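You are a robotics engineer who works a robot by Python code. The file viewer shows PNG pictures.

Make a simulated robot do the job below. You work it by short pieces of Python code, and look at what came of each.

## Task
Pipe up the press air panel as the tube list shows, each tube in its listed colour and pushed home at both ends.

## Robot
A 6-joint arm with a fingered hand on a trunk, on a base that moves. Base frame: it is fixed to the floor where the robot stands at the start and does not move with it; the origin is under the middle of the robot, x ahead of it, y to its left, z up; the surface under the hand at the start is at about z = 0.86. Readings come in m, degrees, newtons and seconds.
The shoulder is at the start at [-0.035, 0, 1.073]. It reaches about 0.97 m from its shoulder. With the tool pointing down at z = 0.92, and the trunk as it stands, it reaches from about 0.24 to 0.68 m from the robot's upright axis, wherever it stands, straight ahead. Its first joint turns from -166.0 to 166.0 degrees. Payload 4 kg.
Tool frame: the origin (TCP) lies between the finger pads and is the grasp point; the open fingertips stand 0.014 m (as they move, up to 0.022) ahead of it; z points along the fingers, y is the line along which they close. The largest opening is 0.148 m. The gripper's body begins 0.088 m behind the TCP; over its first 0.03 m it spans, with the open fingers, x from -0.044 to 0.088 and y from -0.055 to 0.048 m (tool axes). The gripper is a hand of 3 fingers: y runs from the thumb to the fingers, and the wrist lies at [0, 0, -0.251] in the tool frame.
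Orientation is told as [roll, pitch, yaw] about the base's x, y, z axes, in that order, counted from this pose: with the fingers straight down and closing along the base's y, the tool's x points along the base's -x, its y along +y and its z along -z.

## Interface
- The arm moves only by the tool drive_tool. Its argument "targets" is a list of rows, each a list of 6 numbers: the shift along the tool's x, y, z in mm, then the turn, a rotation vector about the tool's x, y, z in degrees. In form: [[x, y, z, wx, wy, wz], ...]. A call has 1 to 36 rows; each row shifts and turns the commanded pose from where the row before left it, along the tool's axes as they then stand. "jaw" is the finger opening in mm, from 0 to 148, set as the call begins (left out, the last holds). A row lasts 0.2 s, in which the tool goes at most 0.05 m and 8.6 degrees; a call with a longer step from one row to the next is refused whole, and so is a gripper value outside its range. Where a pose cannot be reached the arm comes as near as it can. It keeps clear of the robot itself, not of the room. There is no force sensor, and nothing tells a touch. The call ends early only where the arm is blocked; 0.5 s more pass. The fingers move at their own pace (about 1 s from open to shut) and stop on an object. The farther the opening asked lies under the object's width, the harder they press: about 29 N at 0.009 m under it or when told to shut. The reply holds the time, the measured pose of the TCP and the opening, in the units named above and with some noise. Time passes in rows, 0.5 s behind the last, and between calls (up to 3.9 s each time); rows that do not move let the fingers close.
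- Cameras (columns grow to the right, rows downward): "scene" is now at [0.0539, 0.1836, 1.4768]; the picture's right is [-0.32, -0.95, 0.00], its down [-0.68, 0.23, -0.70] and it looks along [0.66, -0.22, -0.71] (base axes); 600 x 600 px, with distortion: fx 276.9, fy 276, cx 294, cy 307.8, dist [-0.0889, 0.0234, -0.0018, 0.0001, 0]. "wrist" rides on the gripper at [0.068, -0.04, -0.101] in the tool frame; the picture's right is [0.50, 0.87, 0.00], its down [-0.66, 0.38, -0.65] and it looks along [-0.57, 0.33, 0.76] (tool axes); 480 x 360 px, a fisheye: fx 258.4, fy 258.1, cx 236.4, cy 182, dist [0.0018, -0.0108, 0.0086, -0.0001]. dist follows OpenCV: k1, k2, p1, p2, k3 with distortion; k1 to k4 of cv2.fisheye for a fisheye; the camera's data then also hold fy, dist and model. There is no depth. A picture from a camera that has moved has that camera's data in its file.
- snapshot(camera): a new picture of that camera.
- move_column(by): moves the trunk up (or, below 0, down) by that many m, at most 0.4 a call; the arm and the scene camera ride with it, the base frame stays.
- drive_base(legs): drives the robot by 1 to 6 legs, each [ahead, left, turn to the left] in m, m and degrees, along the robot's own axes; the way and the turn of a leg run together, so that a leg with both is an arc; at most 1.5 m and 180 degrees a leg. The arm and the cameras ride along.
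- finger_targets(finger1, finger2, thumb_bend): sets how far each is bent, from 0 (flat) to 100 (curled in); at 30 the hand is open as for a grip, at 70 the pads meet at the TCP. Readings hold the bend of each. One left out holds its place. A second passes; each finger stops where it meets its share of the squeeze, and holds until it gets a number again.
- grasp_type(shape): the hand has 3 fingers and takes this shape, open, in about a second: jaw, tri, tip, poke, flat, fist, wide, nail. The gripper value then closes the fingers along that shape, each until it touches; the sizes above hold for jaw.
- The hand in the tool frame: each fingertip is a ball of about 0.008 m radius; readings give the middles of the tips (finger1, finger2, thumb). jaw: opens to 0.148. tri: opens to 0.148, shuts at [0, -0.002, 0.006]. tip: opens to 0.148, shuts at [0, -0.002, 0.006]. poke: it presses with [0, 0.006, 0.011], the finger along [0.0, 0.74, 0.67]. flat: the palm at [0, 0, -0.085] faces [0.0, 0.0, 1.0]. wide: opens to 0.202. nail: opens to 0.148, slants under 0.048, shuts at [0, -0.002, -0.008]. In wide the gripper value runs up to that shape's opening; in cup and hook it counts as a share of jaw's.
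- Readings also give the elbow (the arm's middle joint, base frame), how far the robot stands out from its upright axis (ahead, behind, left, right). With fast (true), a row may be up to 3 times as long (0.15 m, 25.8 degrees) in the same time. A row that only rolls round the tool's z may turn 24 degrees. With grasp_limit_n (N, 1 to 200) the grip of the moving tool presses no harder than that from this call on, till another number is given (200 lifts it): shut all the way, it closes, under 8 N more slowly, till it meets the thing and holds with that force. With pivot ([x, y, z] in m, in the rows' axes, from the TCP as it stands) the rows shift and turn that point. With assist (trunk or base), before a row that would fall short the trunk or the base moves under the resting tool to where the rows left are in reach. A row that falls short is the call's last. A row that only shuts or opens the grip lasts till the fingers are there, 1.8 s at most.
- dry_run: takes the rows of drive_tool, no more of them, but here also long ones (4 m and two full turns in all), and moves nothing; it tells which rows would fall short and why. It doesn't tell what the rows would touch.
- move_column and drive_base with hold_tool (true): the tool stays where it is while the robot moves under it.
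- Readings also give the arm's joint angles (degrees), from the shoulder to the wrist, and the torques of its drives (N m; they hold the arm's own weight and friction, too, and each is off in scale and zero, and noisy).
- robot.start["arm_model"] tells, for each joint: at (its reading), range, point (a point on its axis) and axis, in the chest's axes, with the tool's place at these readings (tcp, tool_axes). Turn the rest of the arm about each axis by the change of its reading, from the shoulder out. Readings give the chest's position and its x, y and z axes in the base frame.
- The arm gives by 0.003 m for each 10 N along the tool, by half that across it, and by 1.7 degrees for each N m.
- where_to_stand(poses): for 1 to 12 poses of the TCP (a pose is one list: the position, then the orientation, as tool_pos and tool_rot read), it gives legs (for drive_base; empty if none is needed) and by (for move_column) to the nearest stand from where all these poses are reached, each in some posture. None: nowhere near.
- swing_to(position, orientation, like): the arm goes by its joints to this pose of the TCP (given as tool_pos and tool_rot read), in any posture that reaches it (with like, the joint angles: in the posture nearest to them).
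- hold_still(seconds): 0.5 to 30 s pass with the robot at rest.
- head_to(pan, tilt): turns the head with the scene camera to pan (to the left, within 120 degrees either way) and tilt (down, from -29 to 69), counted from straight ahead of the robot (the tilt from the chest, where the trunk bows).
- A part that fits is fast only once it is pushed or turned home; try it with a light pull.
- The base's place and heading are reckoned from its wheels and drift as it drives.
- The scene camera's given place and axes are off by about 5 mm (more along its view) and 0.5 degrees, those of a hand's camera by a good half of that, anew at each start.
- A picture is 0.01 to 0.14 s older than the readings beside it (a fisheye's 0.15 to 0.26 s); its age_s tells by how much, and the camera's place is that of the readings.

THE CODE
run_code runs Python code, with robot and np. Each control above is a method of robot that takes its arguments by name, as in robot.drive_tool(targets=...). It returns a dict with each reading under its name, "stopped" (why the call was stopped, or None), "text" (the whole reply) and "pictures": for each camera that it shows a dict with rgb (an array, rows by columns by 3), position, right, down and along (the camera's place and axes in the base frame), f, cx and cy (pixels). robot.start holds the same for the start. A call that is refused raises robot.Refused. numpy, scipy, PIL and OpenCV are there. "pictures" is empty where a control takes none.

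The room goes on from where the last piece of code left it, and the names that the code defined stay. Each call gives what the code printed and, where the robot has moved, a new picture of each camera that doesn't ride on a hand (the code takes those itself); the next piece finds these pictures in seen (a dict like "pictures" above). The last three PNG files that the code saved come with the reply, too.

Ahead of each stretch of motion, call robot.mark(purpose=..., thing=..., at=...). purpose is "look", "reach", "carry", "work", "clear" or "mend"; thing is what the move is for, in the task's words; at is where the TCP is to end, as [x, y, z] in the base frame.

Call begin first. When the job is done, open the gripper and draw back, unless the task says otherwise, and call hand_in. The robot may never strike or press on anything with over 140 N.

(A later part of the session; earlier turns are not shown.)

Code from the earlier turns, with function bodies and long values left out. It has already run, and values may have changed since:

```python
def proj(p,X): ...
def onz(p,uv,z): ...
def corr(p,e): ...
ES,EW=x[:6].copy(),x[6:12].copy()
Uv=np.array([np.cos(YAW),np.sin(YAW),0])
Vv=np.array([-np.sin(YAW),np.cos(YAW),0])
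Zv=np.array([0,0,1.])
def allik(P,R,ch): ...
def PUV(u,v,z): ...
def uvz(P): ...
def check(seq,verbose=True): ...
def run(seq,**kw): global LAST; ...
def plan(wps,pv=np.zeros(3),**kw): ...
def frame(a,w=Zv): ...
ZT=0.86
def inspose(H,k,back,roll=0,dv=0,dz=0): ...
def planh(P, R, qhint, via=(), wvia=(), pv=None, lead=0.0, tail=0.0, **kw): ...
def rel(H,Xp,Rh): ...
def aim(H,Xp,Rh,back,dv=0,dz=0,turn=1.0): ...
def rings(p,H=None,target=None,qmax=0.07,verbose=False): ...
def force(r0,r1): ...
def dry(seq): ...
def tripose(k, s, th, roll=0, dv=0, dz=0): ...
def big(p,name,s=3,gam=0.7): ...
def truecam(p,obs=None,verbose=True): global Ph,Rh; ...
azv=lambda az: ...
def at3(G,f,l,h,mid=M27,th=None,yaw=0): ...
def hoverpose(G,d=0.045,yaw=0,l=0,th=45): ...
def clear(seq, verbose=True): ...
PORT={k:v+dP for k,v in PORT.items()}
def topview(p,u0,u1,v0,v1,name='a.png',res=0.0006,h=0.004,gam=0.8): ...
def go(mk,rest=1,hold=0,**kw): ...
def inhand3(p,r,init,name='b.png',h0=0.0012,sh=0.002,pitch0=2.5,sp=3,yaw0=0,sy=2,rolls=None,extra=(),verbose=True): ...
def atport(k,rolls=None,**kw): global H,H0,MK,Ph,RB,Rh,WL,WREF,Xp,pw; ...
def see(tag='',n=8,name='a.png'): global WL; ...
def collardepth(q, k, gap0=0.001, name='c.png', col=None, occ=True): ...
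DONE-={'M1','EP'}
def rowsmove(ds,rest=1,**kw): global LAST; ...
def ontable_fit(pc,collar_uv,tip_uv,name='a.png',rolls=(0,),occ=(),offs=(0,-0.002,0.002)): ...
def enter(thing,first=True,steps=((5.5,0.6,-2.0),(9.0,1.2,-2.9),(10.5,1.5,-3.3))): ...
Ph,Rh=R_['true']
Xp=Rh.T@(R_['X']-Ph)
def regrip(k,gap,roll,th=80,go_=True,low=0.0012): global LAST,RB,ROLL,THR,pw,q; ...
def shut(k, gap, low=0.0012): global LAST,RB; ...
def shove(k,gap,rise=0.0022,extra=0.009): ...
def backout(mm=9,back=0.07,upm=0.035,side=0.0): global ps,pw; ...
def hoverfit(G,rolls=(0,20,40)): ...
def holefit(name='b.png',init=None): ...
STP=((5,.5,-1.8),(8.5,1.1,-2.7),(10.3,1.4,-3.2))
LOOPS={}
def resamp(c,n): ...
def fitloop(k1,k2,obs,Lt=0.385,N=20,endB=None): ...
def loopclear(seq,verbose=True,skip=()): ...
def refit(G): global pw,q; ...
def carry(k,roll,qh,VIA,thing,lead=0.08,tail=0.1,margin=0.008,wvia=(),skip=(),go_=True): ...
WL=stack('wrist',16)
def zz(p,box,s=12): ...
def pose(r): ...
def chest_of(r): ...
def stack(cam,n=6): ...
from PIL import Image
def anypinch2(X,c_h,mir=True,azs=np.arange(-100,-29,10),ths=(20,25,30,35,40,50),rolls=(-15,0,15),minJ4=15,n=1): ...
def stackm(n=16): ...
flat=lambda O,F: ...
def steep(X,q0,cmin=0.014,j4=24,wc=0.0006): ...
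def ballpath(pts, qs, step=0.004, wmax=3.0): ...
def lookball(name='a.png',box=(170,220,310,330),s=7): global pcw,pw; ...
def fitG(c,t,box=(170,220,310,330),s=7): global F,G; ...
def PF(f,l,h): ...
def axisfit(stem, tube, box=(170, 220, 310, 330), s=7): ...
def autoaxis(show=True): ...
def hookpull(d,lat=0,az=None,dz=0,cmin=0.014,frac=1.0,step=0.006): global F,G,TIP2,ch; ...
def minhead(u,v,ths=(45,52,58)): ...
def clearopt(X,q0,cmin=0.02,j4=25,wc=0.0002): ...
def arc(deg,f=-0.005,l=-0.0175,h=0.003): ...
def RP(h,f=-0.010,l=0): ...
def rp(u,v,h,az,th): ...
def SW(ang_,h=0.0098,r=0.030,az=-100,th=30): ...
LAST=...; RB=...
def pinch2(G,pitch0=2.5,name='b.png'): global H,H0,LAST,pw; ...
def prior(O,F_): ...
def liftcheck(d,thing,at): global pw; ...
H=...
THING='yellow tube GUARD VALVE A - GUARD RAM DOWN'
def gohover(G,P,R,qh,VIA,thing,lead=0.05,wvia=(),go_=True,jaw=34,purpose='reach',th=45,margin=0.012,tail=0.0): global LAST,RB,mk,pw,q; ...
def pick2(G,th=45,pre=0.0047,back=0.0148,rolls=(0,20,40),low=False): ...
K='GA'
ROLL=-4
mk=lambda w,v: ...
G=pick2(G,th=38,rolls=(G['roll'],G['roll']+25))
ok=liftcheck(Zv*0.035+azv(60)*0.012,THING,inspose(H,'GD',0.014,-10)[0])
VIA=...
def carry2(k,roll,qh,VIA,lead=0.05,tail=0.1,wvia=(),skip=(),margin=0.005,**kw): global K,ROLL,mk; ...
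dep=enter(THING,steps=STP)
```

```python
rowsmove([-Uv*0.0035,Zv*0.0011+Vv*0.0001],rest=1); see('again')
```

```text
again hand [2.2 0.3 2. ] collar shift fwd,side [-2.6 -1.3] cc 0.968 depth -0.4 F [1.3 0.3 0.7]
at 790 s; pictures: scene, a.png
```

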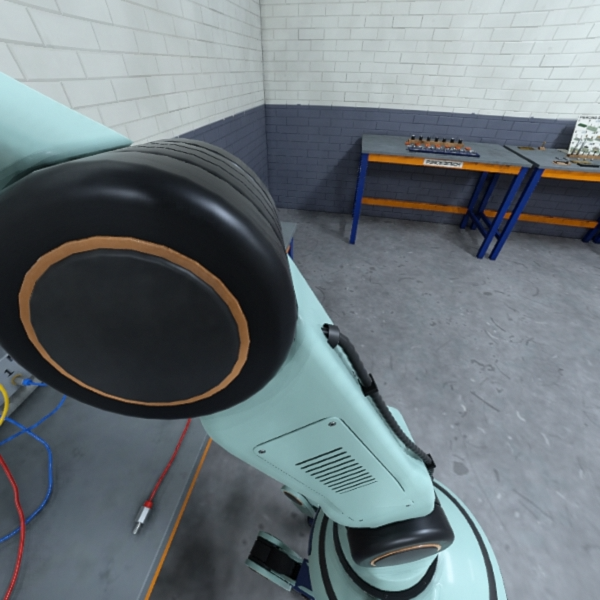

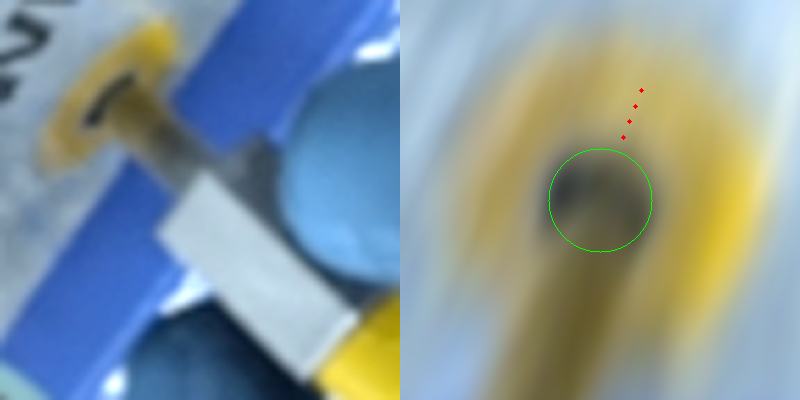

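```python
print(LAST['fingertips'])
Hn=inhand3(WL,LAST,H,rolls=(H['roll']-8,H['roll']+8),pitch0=8,sp=6,extra=[(Xp+Rh.T@Uv*0.002,0.0062)]); rel(Hn,Xp,Rh)
```

```text
[[0.0136, 0.0039, 0.006], [-0.0137, 0.0032, 0.006], [0.0004, 0.0284, -0.0404]]
pinch in plug frame mm [-12.3  -0.    1.1] yaw,pitch [-1.5 11. ] roll 7 tip(G) [29.3 -0.6  7.1] rms 6.52
tip-port uvz mm [-0.7 -1.2  1.2] yaw,pitch [-1.6 -0.8]
at 790 s; pictures: b.png
```

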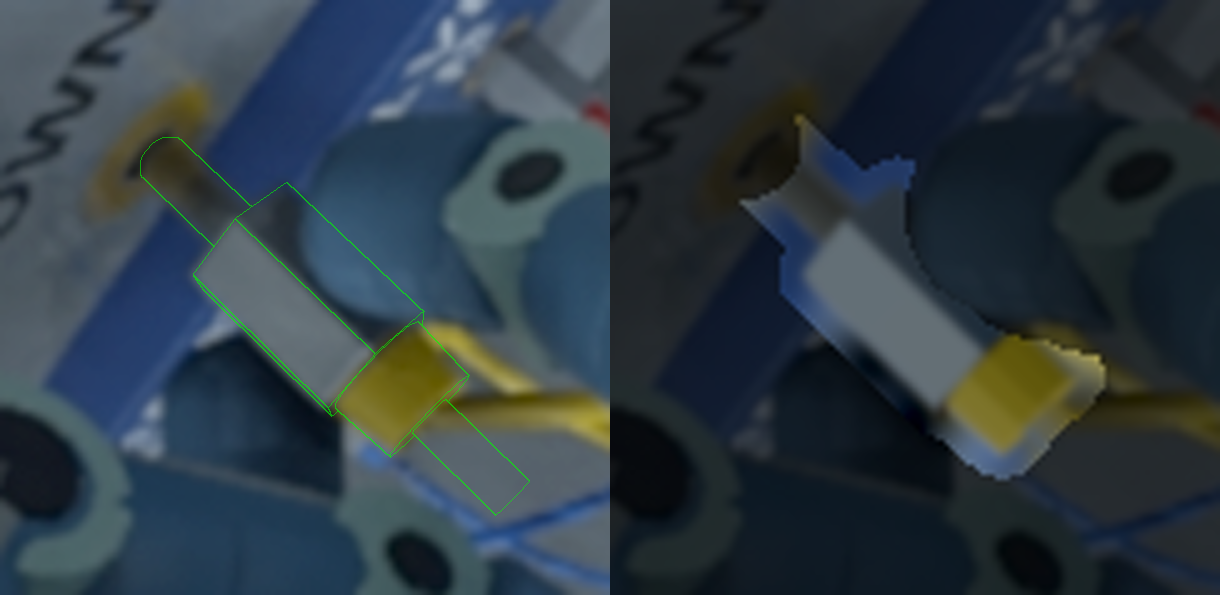

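```python
rowsmove([-Uv*0.002,Zv*0.0019,Uv*0.002,Uv*0.0017],rest=1); eh,s,cc,f=see('again2')
```

```text
again2 hand [3.6 0.4 3.5] collar shift fwd,side [-1.8 -1.1] cc 0.967 depth 1.8 F [-0.2  0.4  0.8]
at 791 s; pictures: scene, a.png
```

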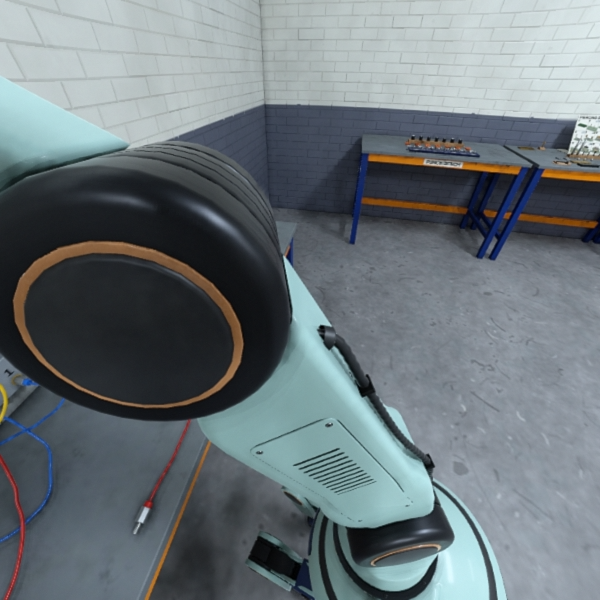

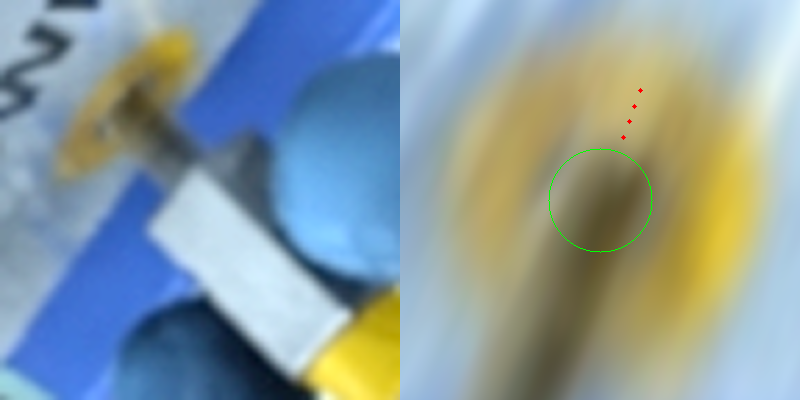

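```python
for i in range(3):
    rowsmove([Uv*0.0013+Zv*0.00015]*3,rest=1); eh,s,cc,f=see('in%d'%i)
    if eh[0]+s[0]>6.2 or f[0]>5 or s[0]<-3.6: break
f_,e_,a_=holefit(init=H); print(a_)
```

```text
in0 hand [ 6.7 -0.3  5.4] collar shift fwd,side [-2.4 -1.1] cc 0.942 depth 4.3 F [1.5 0.  1.4]
in1 hand [11.1  1.9  1.3] collar shift fwd,side [-3.1 -1.4] cc 0.954 depth 8.0 F [3.  1.1 2.2]
tip-port uvz mm [ 8.3 -0.2  0.4] yaw,pitch [-2.7  1.1]
[ 0.9987 -0.0472  0.0186]
at 793 s; pictures: scene, a.png, b.png
```

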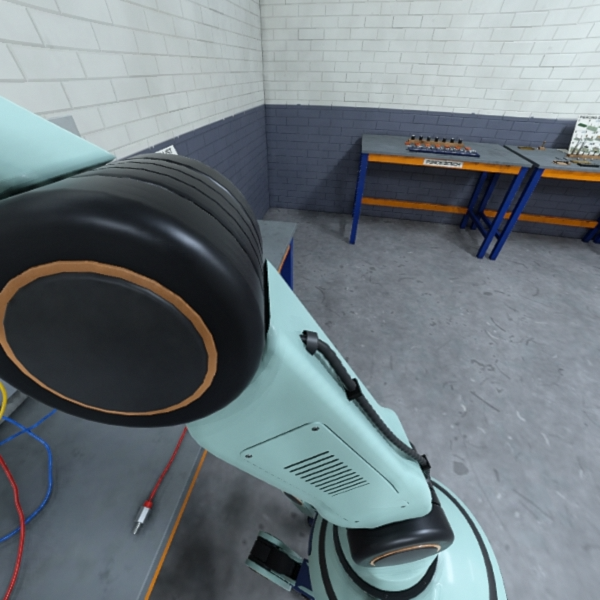

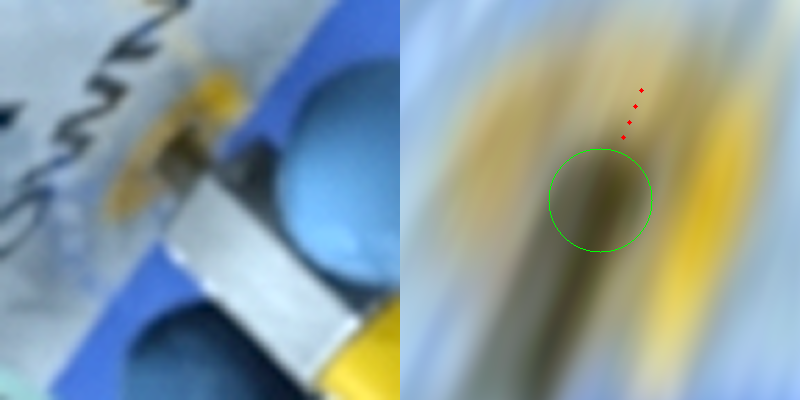

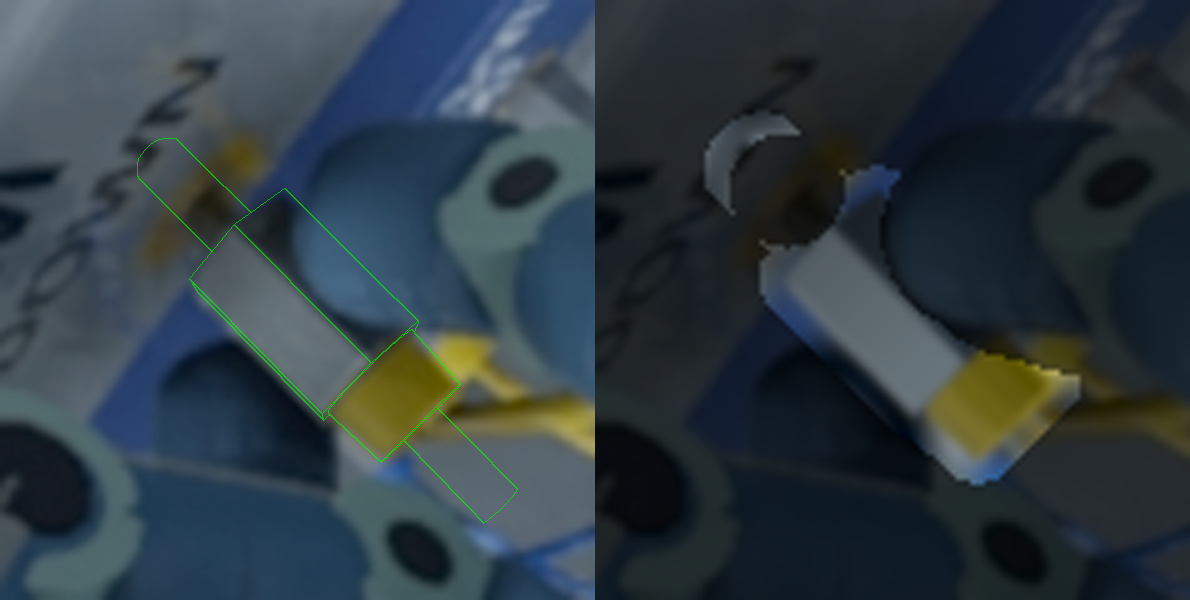

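```python
Pt=Ph.copy(); q=truecam(WL,{}); print('track vs reading',(uvz(Pt-Ph)*1000).round(1)); Ph=Ph+Uv*0.0012-Vv*0.0006
regrip(K,0.006,-4,th=80); pw=stack('wrist',3); big(pw,'w.png',2)
```

```text
rings [] true-read uvz mm [ 0.1 -0.6 -0.3] deg 0.21
track vs reading [ 0.7 -0.9 -1.8]
t 797.6 err mm [0.1 1.8 0.3] deg 0.19 q [-31.7, -9.9, 0.0, 114.3, 44.5, -22.5, 130.0]
rings ['GU'] true-read uvz mm [-1.  -3.5 -2.3] deg 0.15
P3 [-37.8  -0.8  -2.9]
at 798 s; pictures: scene, c.png, w.png
```

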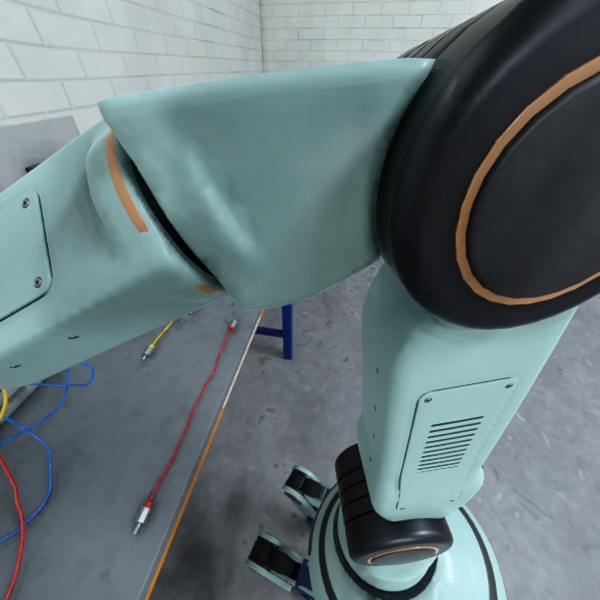

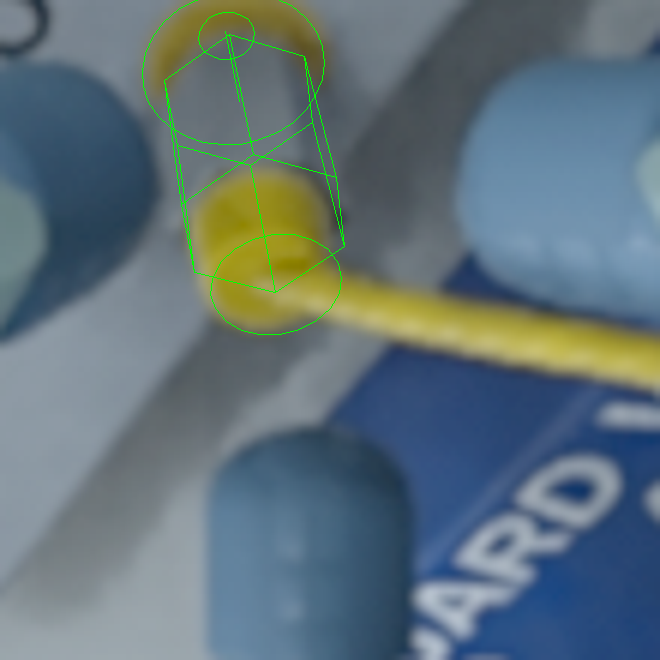

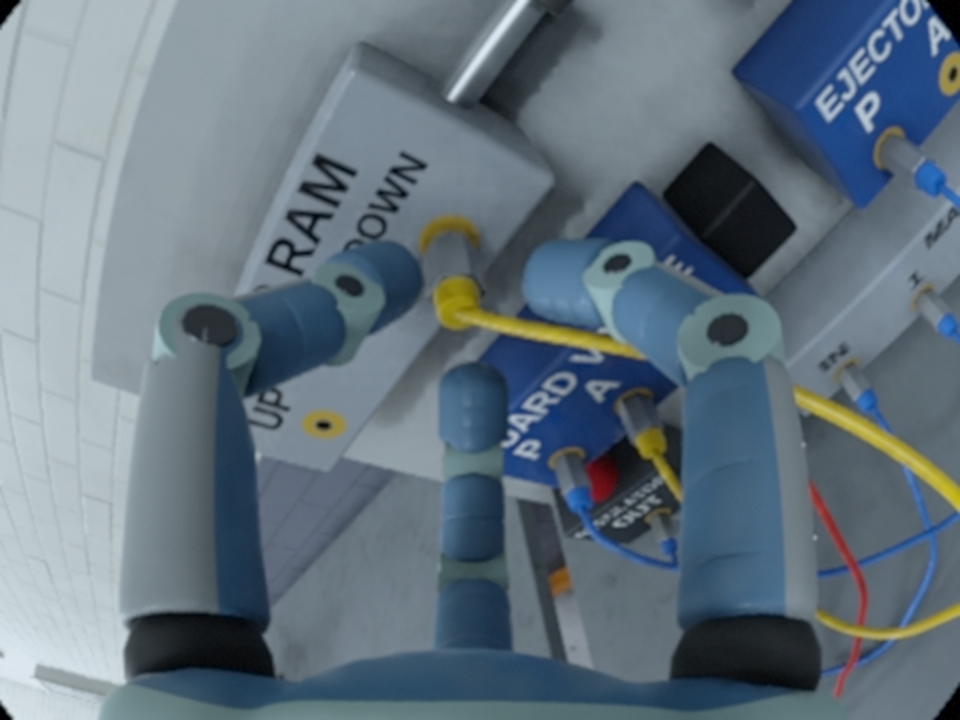

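```python
def home2(k,gap):
    f=shut(k,gap); ft=np.array(LAST['fingertips']); Image.open('c.png').save('b.png')
    cen=np.abs(ft[:,:2].mean(0)).max()<0.0028 and np.abs(f[1:]).max()<4.5
    if not cen: print('CHECK GRIP'); return f
    tight=ft[0,0]-ft[1,0]<0.0145
    return shove(k,gap,rise=0.0016,extra=0.009-max(f[0],0)*0.00028) if tight else shove(k,gap)
f=home2(K,0.006); print(f); g=collardepth(q,K,name='a.png')
```

```text
trim [2.  0.7 1.7]
798.9 jaw [67.0, 68.0, 68.0] [[0.0109, 0.0059, 0.0064], [-0.0101, 0.0059, 0.0072], [0.0005, -0.0122, 0.0065]] 0.0061
F [ 1.5 -0.3 -0.3] P3 [-37.5  -1.2  -0.3] tips u [-38.1 -37.2 -35. ]
801.3 jaw [70.0, 71.0, 71.0] [[0.0082, 0.0041, 0.005], [-0.0063, 0.0029, 0.005], [-0.0003, -0.0035, 0.0031]] 0.0042
F [26.7  1.   2. ] P3 [-32.7   0.4   1.7] tips u [-34.4 -34.2 -35. ]
[26.7  1.   2. ]
GD gap mm -0.7 off [-0.2 -0.3] rms 4.7
at 801 s; pictures: scene, b.png, c.png, a.png
```

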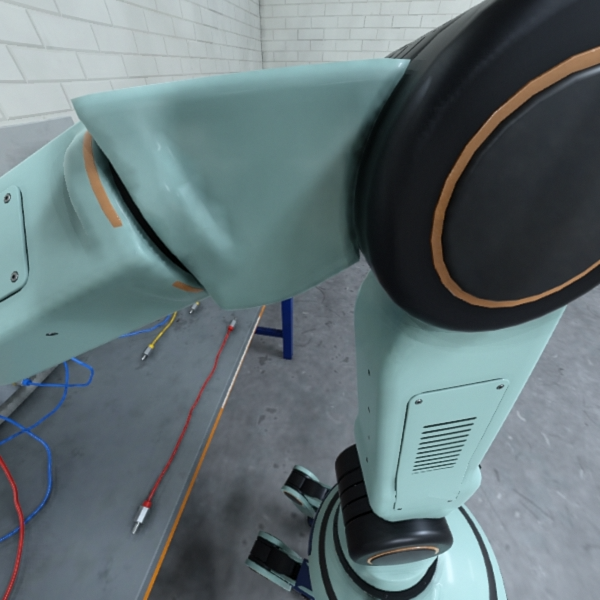

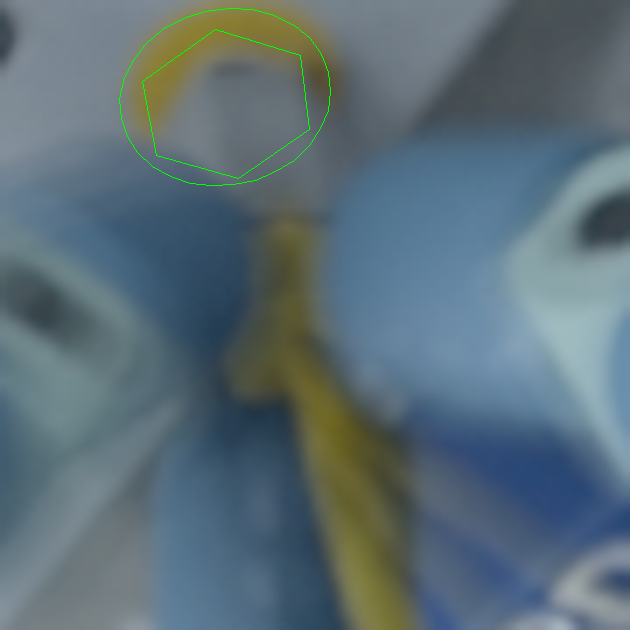

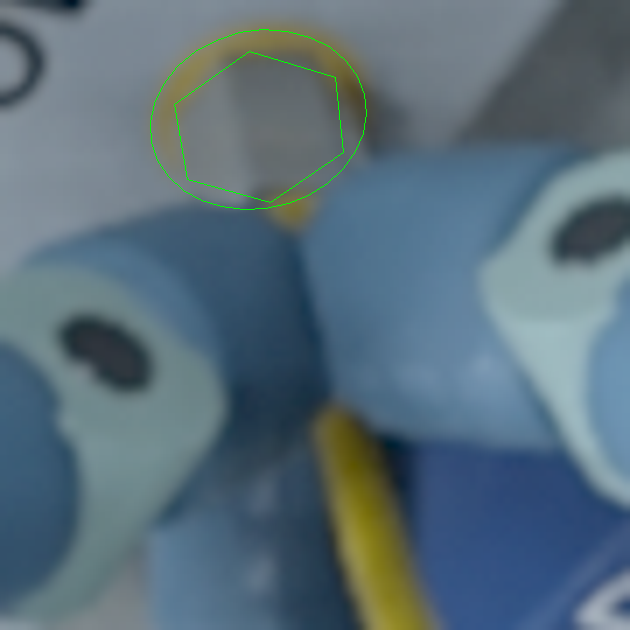

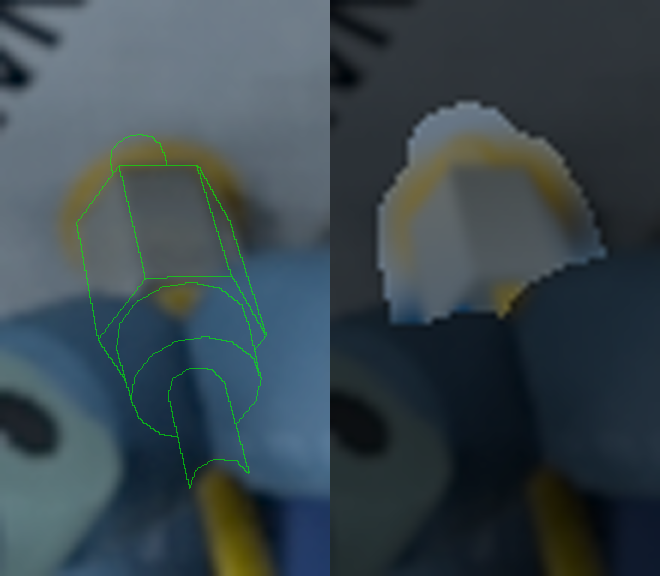

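```python
DONE.add('GD'); LOOPS.pop('GA-tail')
robot.mark(purpose='clear',thing=THING,at=(pose(LAST)[0]-Uv*0.085+Zv*0.04).round(3).tolist())
backout(9,back=.07,upm=.04)
q=truecam(pw)
```

```text
unloaded F [ 5.1 -2.4 -0.6]
t 804.0 err mm [ 2.7 -0.1 -1. ] deg 0.14 q [-37.0, -20.8, 0.0, 118.3, 66.2, -22.9, 107.5]
rings ['EA', 'GU'] true-read uvz mm [ 1.5 -1.6 -1.8] deg 0.03
at 804 s; pictures: scene, w.png
```

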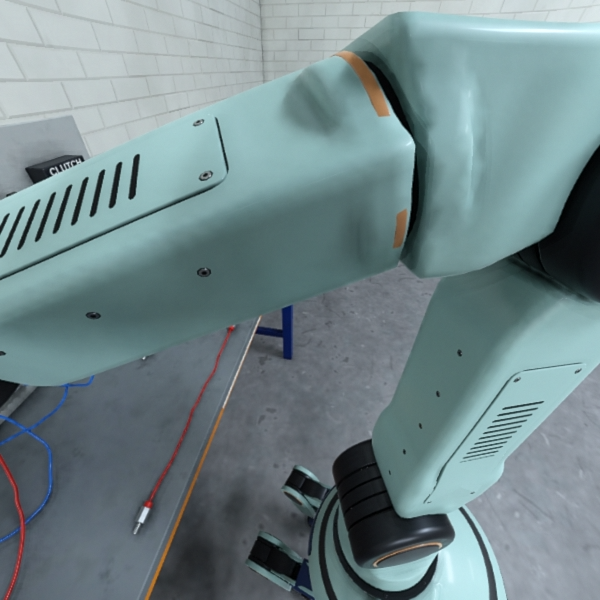

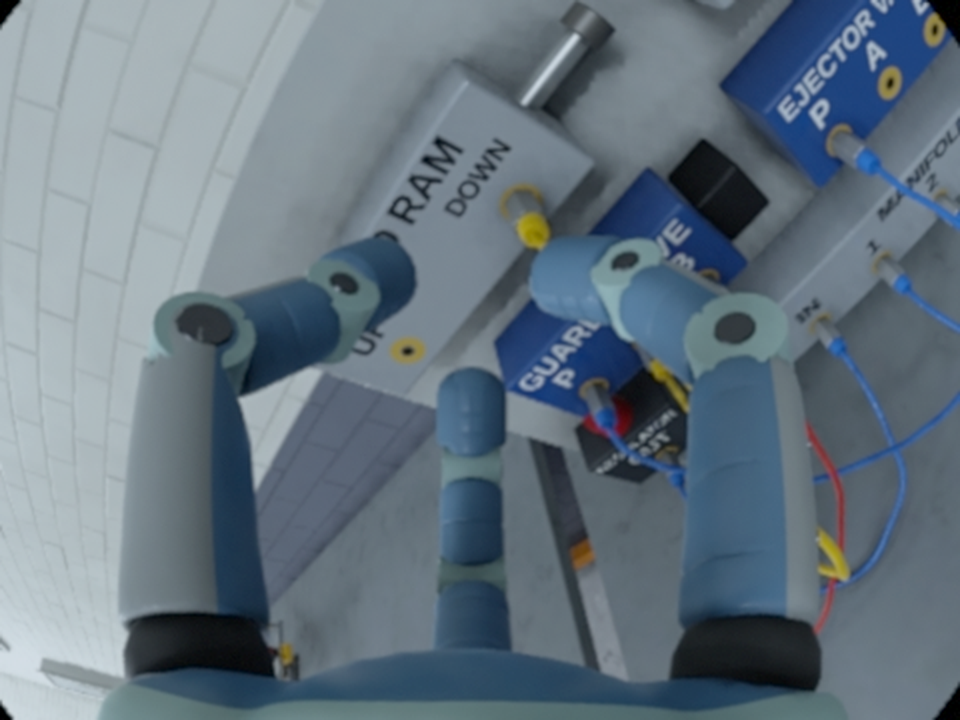

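```python
robot.mark(purpose='look',thing='red tube GUARD VALVE B - GUARD RAM UP',at=pose(LAST)[0].round(3).tolist())
LAST=robot.head_to(pan=0,tilt=47)
ps=stack('scene',8); big(ps,'b.png',2); topview(ps,.24,.62,-.1,.40,res=0.0005); o=rings(ps,verbose=True)
```

```text
GU [0.8 0.8] q 0.024 r 9.57 True
  CI [-1.8  0.6] q 0.025 r 9.83 True
at 806 s; pictures: scene, b.png, a.png
```

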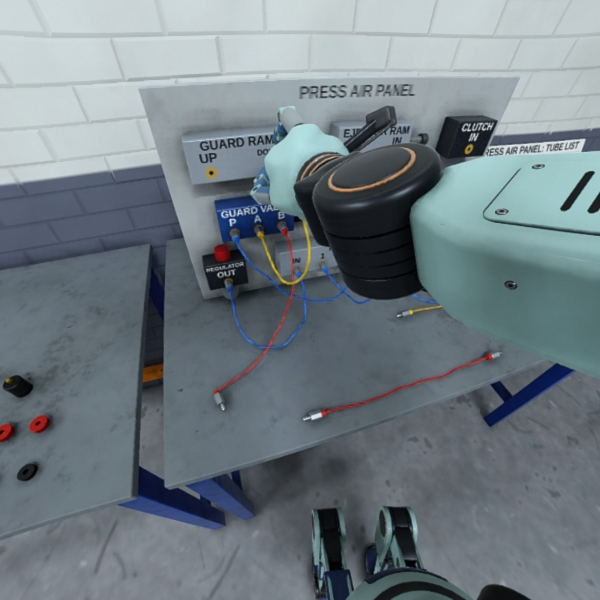

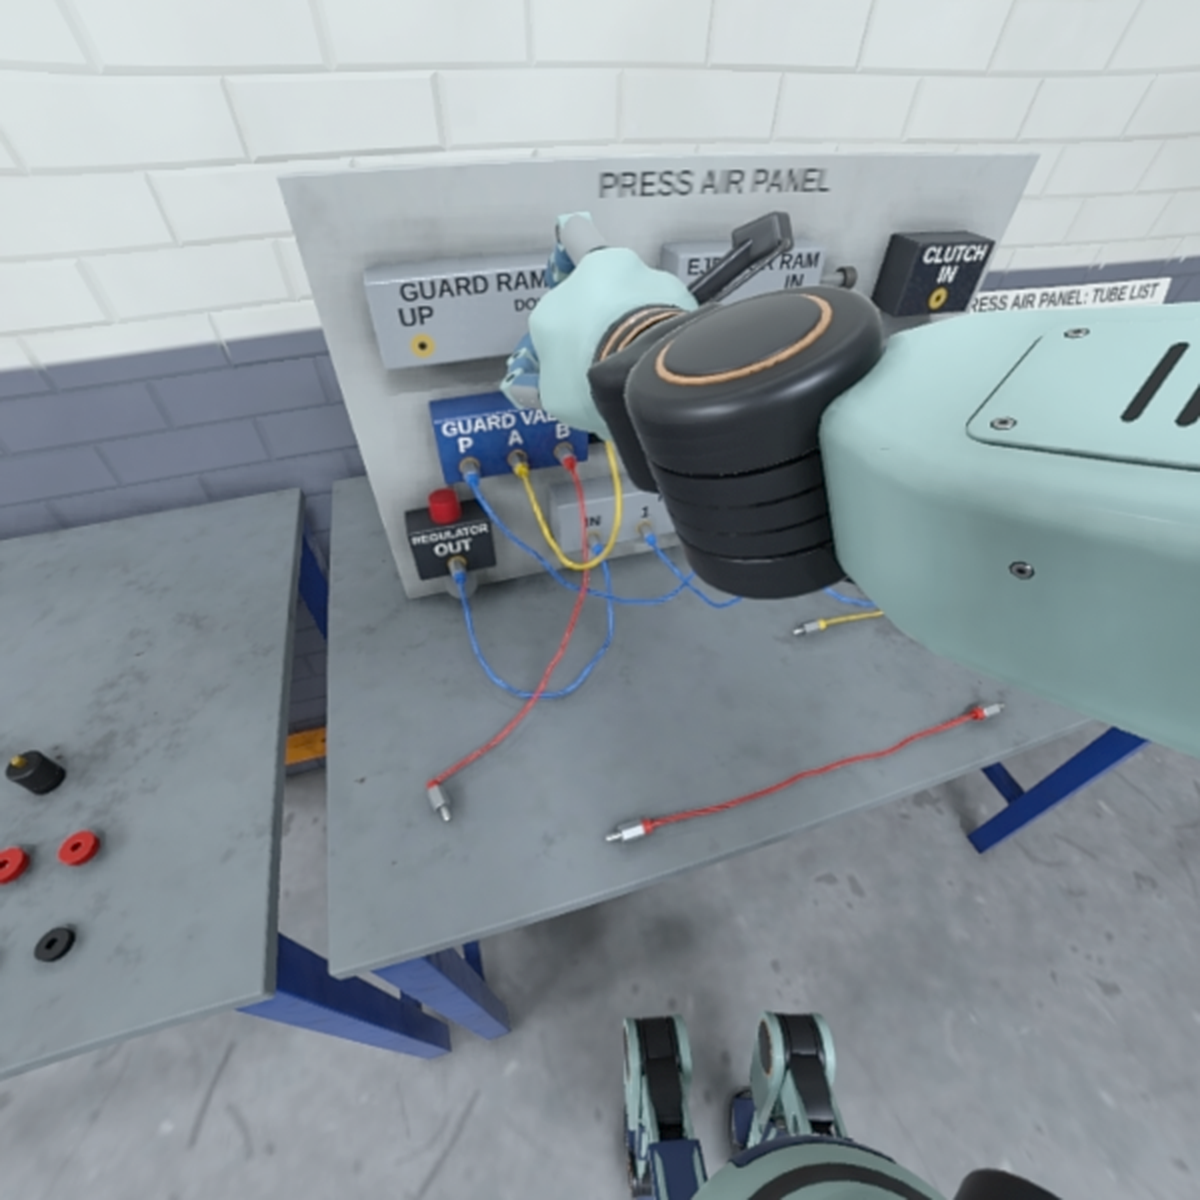

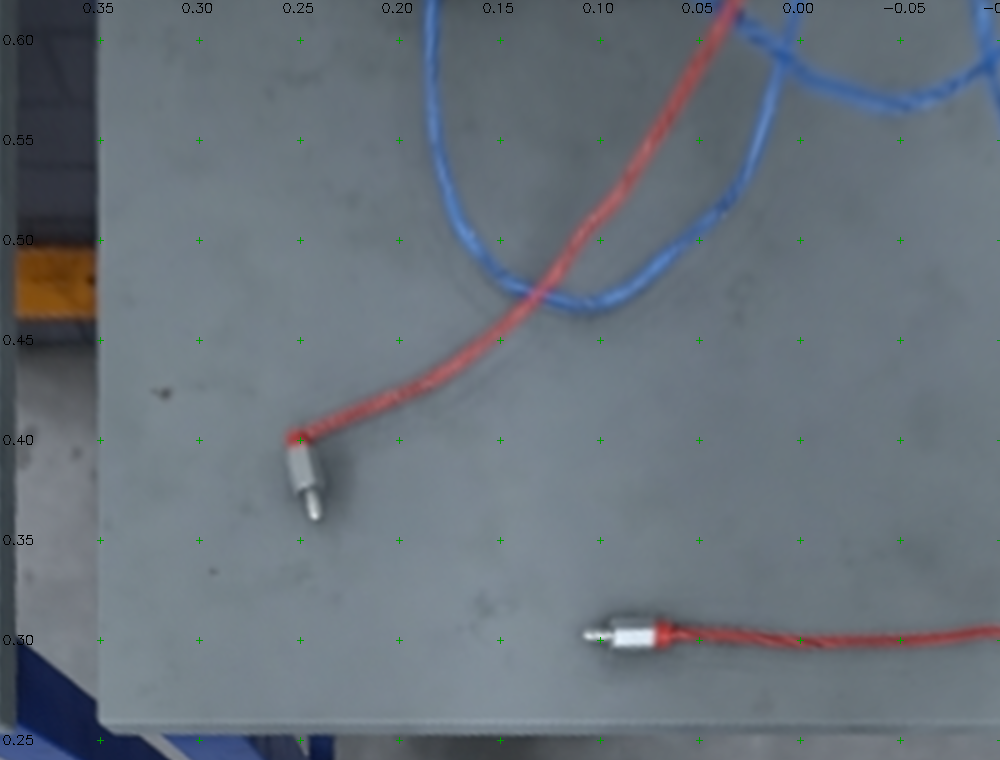

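```python
pc=corr(ps,ES); THING='red tube GUARD VALVE B - GUARD RAM UP'; COL='red'
X=fitloop('GA','GD',[(pc,np.array([(524,480),(538,520),(555,555),(575,567),(600,560),(615,535),(620,490),(612,445)])/2),(q,np.array([(660,375),(686,410),(818,535),(845,577),(820,572)])/2)],Lt=.378,endB=PORT['GD']-Uv*0.028); print(np.array([uvz(x) for x in X[::2]]).round(3))
G=ontable_fit(pc,(216,391),(224,411),rolls=(0,30)); ch=chest_of(LAST)
Xr=fitloop('GB','tail',[(pc,np.array([(572,470),(584,510),(586,570),(578,615),(560,655),(535,700),(495,742),(436,780)])/2),(q,np.array([(808,425),(835,480),(840,520),(833,595),(818,632)])/2)],Lt=.378,endB=G['O']-G['a']*0.027); print(np.array([uvz(x) for x in Xr[::2]]).round(3))
for yaw in (0,-10,-20,-30):
    for th in (42,38):
        PR=hoverpose(G,0,yaw=yaw,th=th); print(yaw,th,allik(*hoverpose(G,0.045,yaw=yaw,th=th),ch)[1],allik(*PR,ch)[1],round(clear([PR],False),3),round(loopclear([PR],False,skip=('GB-tail',)),3))
for ro in (-20,-10,0): print('GU',ro,allik(*inspose(H,'GU',0.014,ro),ch),allik(*tripose('GU',0.035,80,ro),ch))
```

```text
[[0.59  0.103 1.062]
 [0.554 0.102 1.05 ]
 [0.518 0.098 1.036]
 [0.483 0.085 1.034]
 [0.457 0.069 1.056]
 [0.442 0.063 1.09 ]
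 [0.457 0.053 1.123]
 [0.485 0.058 1.148]
 [0.52  0.064 1.162]
 [0.556 0.068 1.172]
 [0.593 0.073 1.182]]
O uvz [0.3724 0.245  0.8683] az -170.3 init az -168.1 roll 8 rms 6.1
[[0.59  0.055 1.062]
 [0.556 0.055 1.045]
 [0.529 0.058 1.02 ]
 [0.501 0.066 0.995]
 [0.474 0.085 0.976]
 [0.449 0.108 0.961]
 [0.423 0.132 0.947]
 [0.403 0.161 0.933]
 [0.392 0.194 0.918]
 [0.392 0.225 0.897]
 [0.399 0.25  0.869]]
0 42 [ -43.   45.   51. -175. -116. -161.] [ -43.   40.   65. -176. -106. -162.] 0.032 0.043
0 38 [ -43.   41.   57. -177. -110. -161.] [ -44.   37.   69. -177. -101. -161.] 0.044 0.044
-10 42 [ -40.   42.   55. -170. -112. -154.] [ -41.   38.   68. -171. -103. -155.] 0.029 0.037
-10 38 [ -41.   38.   60. -172. -107. -154.] [ -41.   36.   72. -172.  -98. -155.] 0.041 0.04
-20 42 [ -37.   39.   61. -166. -107. -148.] [ -38.   36.   72. -166.  -98. -149.] 0.032 0.027
-20 38 [ -38.   36.   65. -168. -102. -148.] [ -39.   33.   75. -167.  -94. -149.] 0.044 0.037
-30 42 [ -34.   35.   67. -161. -101. -143.] [ -36.   33.   77. -161.  -93. -144.] 0.037 0.006
-30 38 [ -36.   32.   70. -163.  -97. -142.] [ -37.   31.   79. -163.  -90. -143.] 0.049 0.02
GU -20 [array([ -51.,   17.,   53.,  -42.,   81., -155.]), array([-51.,  17.,  53., 138., -81.,  25.])] [array([-49.,  -3., 108.,  66., -39.,  95.]), array([ -49.,   -3.,  108., -114.,   39.,  -85.])]
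GU -10 [array([ -47.,   14.,   56.,  -32.,   76., -155.]), array([-47.,  14.,  56., 148., -76.,  25.])] [array([-48.,  -3., 108.,  65., -37., 106.]), array([ -48.,   -3.,  108., -115.,   37.,  -74.])]
GU 0 [array([ -43.,   11.,   59.,  -22.,   70., -155.]), array([-43.,  11.,  59., 158., -70.,  25.])] [array([-47.,  -4., 109.,  63., -34., 117.]), array([ -47.,   -4.,  109., -117.,   34.,  -63.])]
at 806 s; pictures: a.png
```

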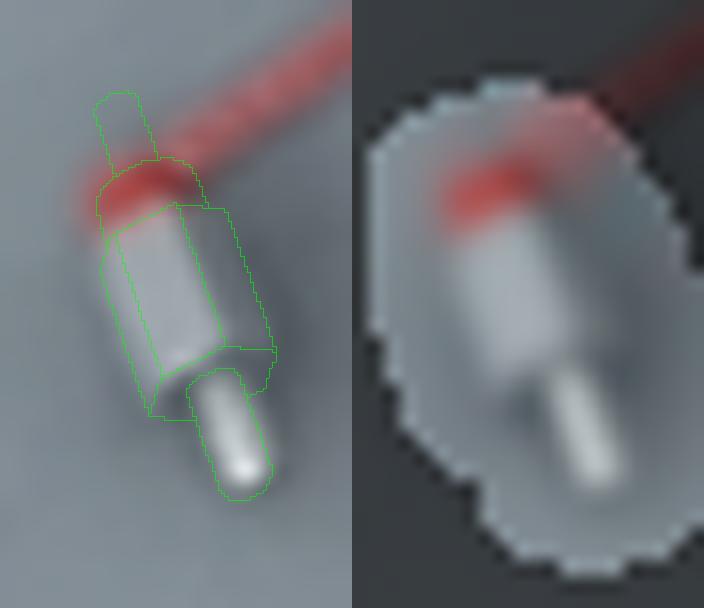

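```python
G['a']=azv(-169); P,R=hoverpose(G,0.035,yaw=-8,th=38); P=P+Zv*0.022; qh=allik(P,R,ch)[0]; print(qh)
VIA=[PUV(.47,.15,1.24),PUV(.40,.26,1.10),PUV(.395,.262,.99)]
gohover(G,P,R,qh,VIA,THING,go_=False,th=38,lead=0.05)
```

```text
[-42.  38.  60.   7. 109.  24.]
rows 28 ok True ikerr 0.0 qend [-42.  38.  60.   7. 109.  24.] min [-42. -27.  60.   7. -23.  24.] max [-37.  38. 119.  66. 109. 108.] step [2. 5. 5. 7. 6. 6.] zmin 0.9126 umax 0.6011
panel clearance mm 19.9 (27, 'body')
loop GB-tail 18 mm (27, 'f2', [0.392, 0.22, 0.901])
loops 0.018
[0.513 0.084 1.222] az 3 el 36 roll -3
[0.493 0.115 1.236] az 17 el 36 roll -9
[0.475 0.143 1.24 ] az 34 el 32 roll -19
[0.458 0.169 1.235] az 49 el 26 roll -29
[0.441 0.196 1.215] az 62 el 17 roll -36
[0.425 0.222 1.186] az 74 el 8 roll -39
[0.412 0.243 1.153] az 85 el -1 roll -39
[0.403 0.257 1.118] az 97 el -9 roll -36
[0.399 0.26  1.086] az 111 el -16 roll -31
[0.397 0.261 1.052] az 125 el -20 roll -24
[0.395 0.262 1.018] az 141 el -21 roll -17
[0.395 0.262 0.986] az 156 el -19 roll -10
[0.398 0.258 0.954] az 170 el -14 roll -4
[0.405 0.25  0.926] az -179 el -8 roll 0
[0.406 0.249 0.922] az -177 el -7 roll 0
at 806 s; pictures: none, as the robot has not moved
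```

```python
if gohover(G,P,R,qh,VIA,THING,th=38,jaw=None): G=hoverfit(G)
```

```text
rows 28 ok True ikerr 0.0 qend [-42.  38.  60.   7. 109.  24.] min [-42. -27.  60.   7. -23.  24.] max [-37.  38. 119.  66. 109. 108.] step [2. 5. 5. 7. 6. 6.] zmin 0.9126 umax 0.6011
panel clearance mm 19.9 (27, 'body')
loop GB-tail 18 mm (27, 'f2', [0.392, 0.22, 0.901])
loops 0.018
t 811.8 err mm [-0.7  0.6 -0.3] deg 0.29 q [-42.0, 37.5, 0.0, 59.7, 6.6, 108.6, 24.2]
rings [] true-read uvz mm [ 0.4 -0.5 -0.7] deg 0.3
O uvz [0.3728 0.2445 0.8684] az -165.1 init az -169.0 roll 11 rms 2.6
tips in plug frame (fwd,left,up) [[-38.4, -12.9, 50.6], [-31.0, 22.6, 51.5]] hand yaw vs plug -11.9
at 813 s; pictures: scene, w.png, a.png
```

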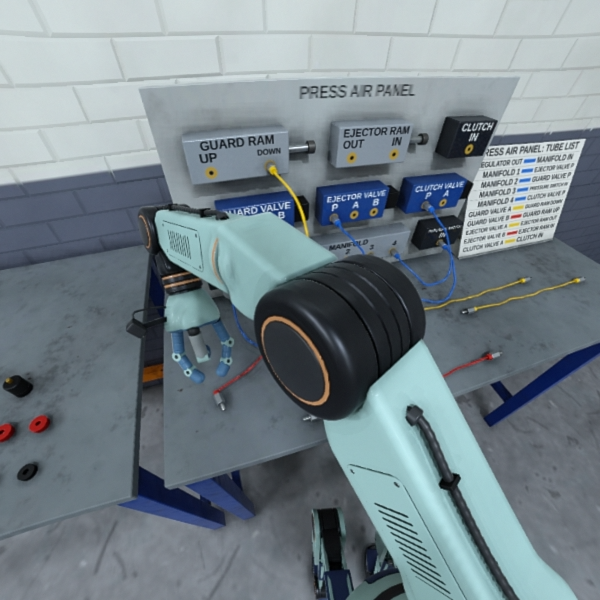

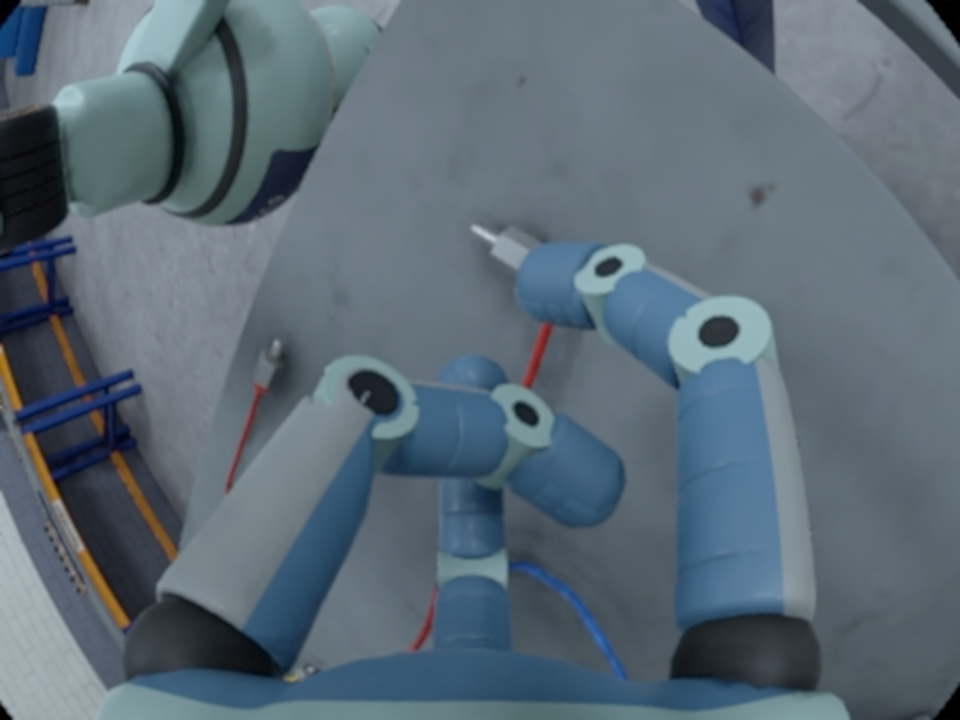

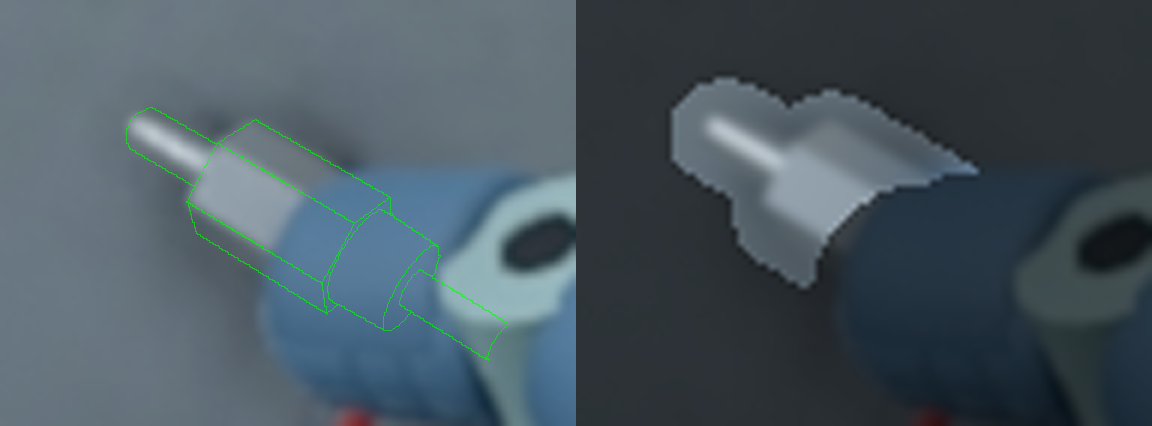

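```python
def tri_curve(c1,px1,c2,cu2):
    out=[]; cu=resamp(np.array(cu2,float),300)
    for p_ in px1:
        Xs=np.array([onz(c1,[p_],ZT+h)[0] for h in np.arange(0.002,0.12,0.001)]); D=np.linalg.norm(proj(c2,Xs)[:,None]-cu[None],axis=2).min(1); i=D.argmin(); out.append((Xs[i],D[i]))
    return out
cs=np.array([(572,470),(584,510),(586,570),(578,615),(560,655),(535,700),(495,742),(465,762),(436,780)])/2
F=frame(G['a'])
for X,d in tri_curve(q,np.array([(546,327),(538,355),(529,385),(436,595),(418,645)])/2,pc,cs): print(uvz(X).round(3),(F.T@(X-G['O'])*1000).round(),round(d,2))
```

```text
[0.406 0.234 0.869] [-29.  18.   1.] 0.28
[0.41  0.223 0.867] [-31.  31.  -1.] 0.22
[0.416 0.211 0.867] [-33.  44.  -1.] 0.11
[0.458 0.123 0.902] [-51. 139.  34.] 0.37
[0.471 0.106 0.917] [-59. 159.  49.] 0.32
at 813 s; pictures: none, as the robot has not moved
```

```python
ft=np.array(LAST['fingertips']); mid=(ft[0]+ft[1])/2; mid[0]=0; mid[2]=0.006
T=lambda h,l,yaw,f=0: at3(G,-0.0115+f,l,h,mid=mid,th=38,yaw=yaw)
sq=plan([T(0.028,0,-10,-0.002),T(0.0145,0,-10)],mid,w=6,v=0.016,ramp=1)+[T(0.0135,-0.005,-15),T(0.0135,-0.011,-21,-0.001),T(0.0135,-0.017,-26,-0.002),T(0.0135,-0.016,-26,-0.002)]
print(check(sq),loopclear(sq,skip=('GB-tail',)),clear(sq))
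if dry(sq):
    run(sq+[sq[-1]]); print('F',force(RB,LAST)); pw=stack('wrist',8); q=truecam(pw); Image.fromarray(zz(pw,(180,100,320,240),6)).save('b.png')
    Gi=dict(G); Gi['a']=azv(-165-24); Gi['O']=Ph+Rh@mid+Gi['a']*0.0125; Gi['O'][2]=ZT+0.007; G=hoverfit(Gi)
```

```text
rows 9 ok True ikerr 0.0 qend [-41.  34.  75.  13.  94.  33.] min [-43.  34.  60.   6.  94.  22.] max [-41.  38.  75.  13. 109.  33.] step [1. 1. 4. 3. 2. 4.] zmin 0.8674 umax 0.5956
panel clearance mm 25.5 (0, 'body')
True 0.04396792627648144 0.025482750295230616
t 815.2 err mm [ 0.1 -1.  -0.1] deg 0.27 q [-40.5, 33.7, 0.0, 74.4, 13.2, 94.4, 33.5]
F [-0.4  0.1 -1.2]
rings [] true-read uvz mm [ 1.5 -0.2  0.6] deg 0.27
O uvz [0.3701 0.2581 0.8679] az -166.6 init az 171.0 roll 39 rms 6.4
tips in plug frame (fwd,left,up) [[-20.5, -17.5, 7.2], [-5.6, 15.6, 8.4]] hand yaw vs plug -24.2
at 815 s; pictures: scene, b.png, a.png
```

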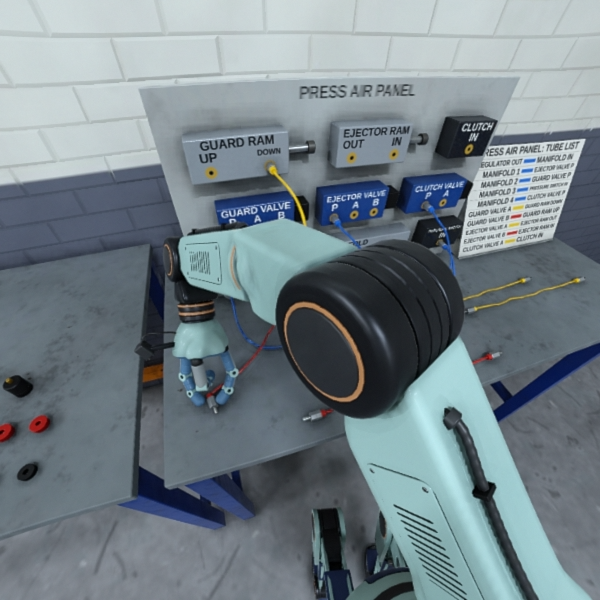

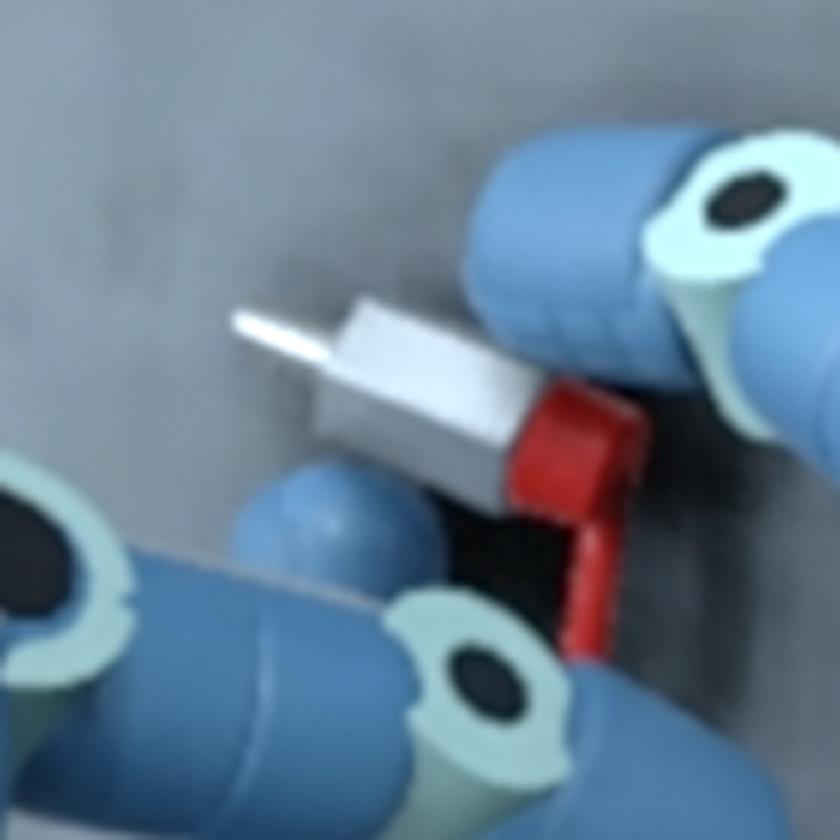

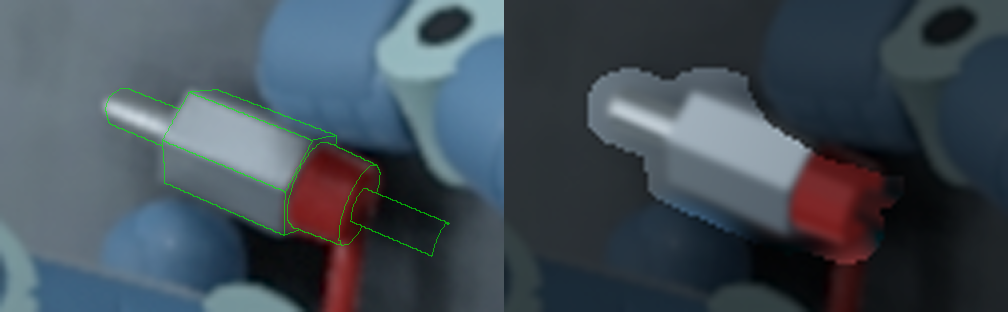

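```python
T=lambda h,yaw: at3(G,-0.0135,0,h,mid=mid,th=38,yaw=yaw)
sq=[T(0.0135,-18),T(0.0115,-12),T(0.007,-12),T(0.0032,-12)]
if dry(sq):
    run(sq+[sq[-1]]*2); f=force(RB,LAST); print('bench force',f); G,t=refit(G); c=t[:2].mean(0)
```

```text
t 816.9 err mm [1.  0.1 5.8] deg 0.59 q [-42.8, 36.7, 0.0, 70.3, 7.9, 98.4, 24.7]
bench force [ -1.5  -1.1 -17.3]
rings [] true-read uvz mm [-0.2  0.6 -0.4] deg 0.12
O uvz [0.3686 0.2585 0.8689] az -166.7 init az -167.0 roll 47 rms 5.8
tips in plug frame (fwd,left,up) [[-17.8, -16.2, 1.1], [-11.0, 16.4, -0.3]] hand yaw vs plug -11.6
at 817 s; pictures: scene, a.png
```

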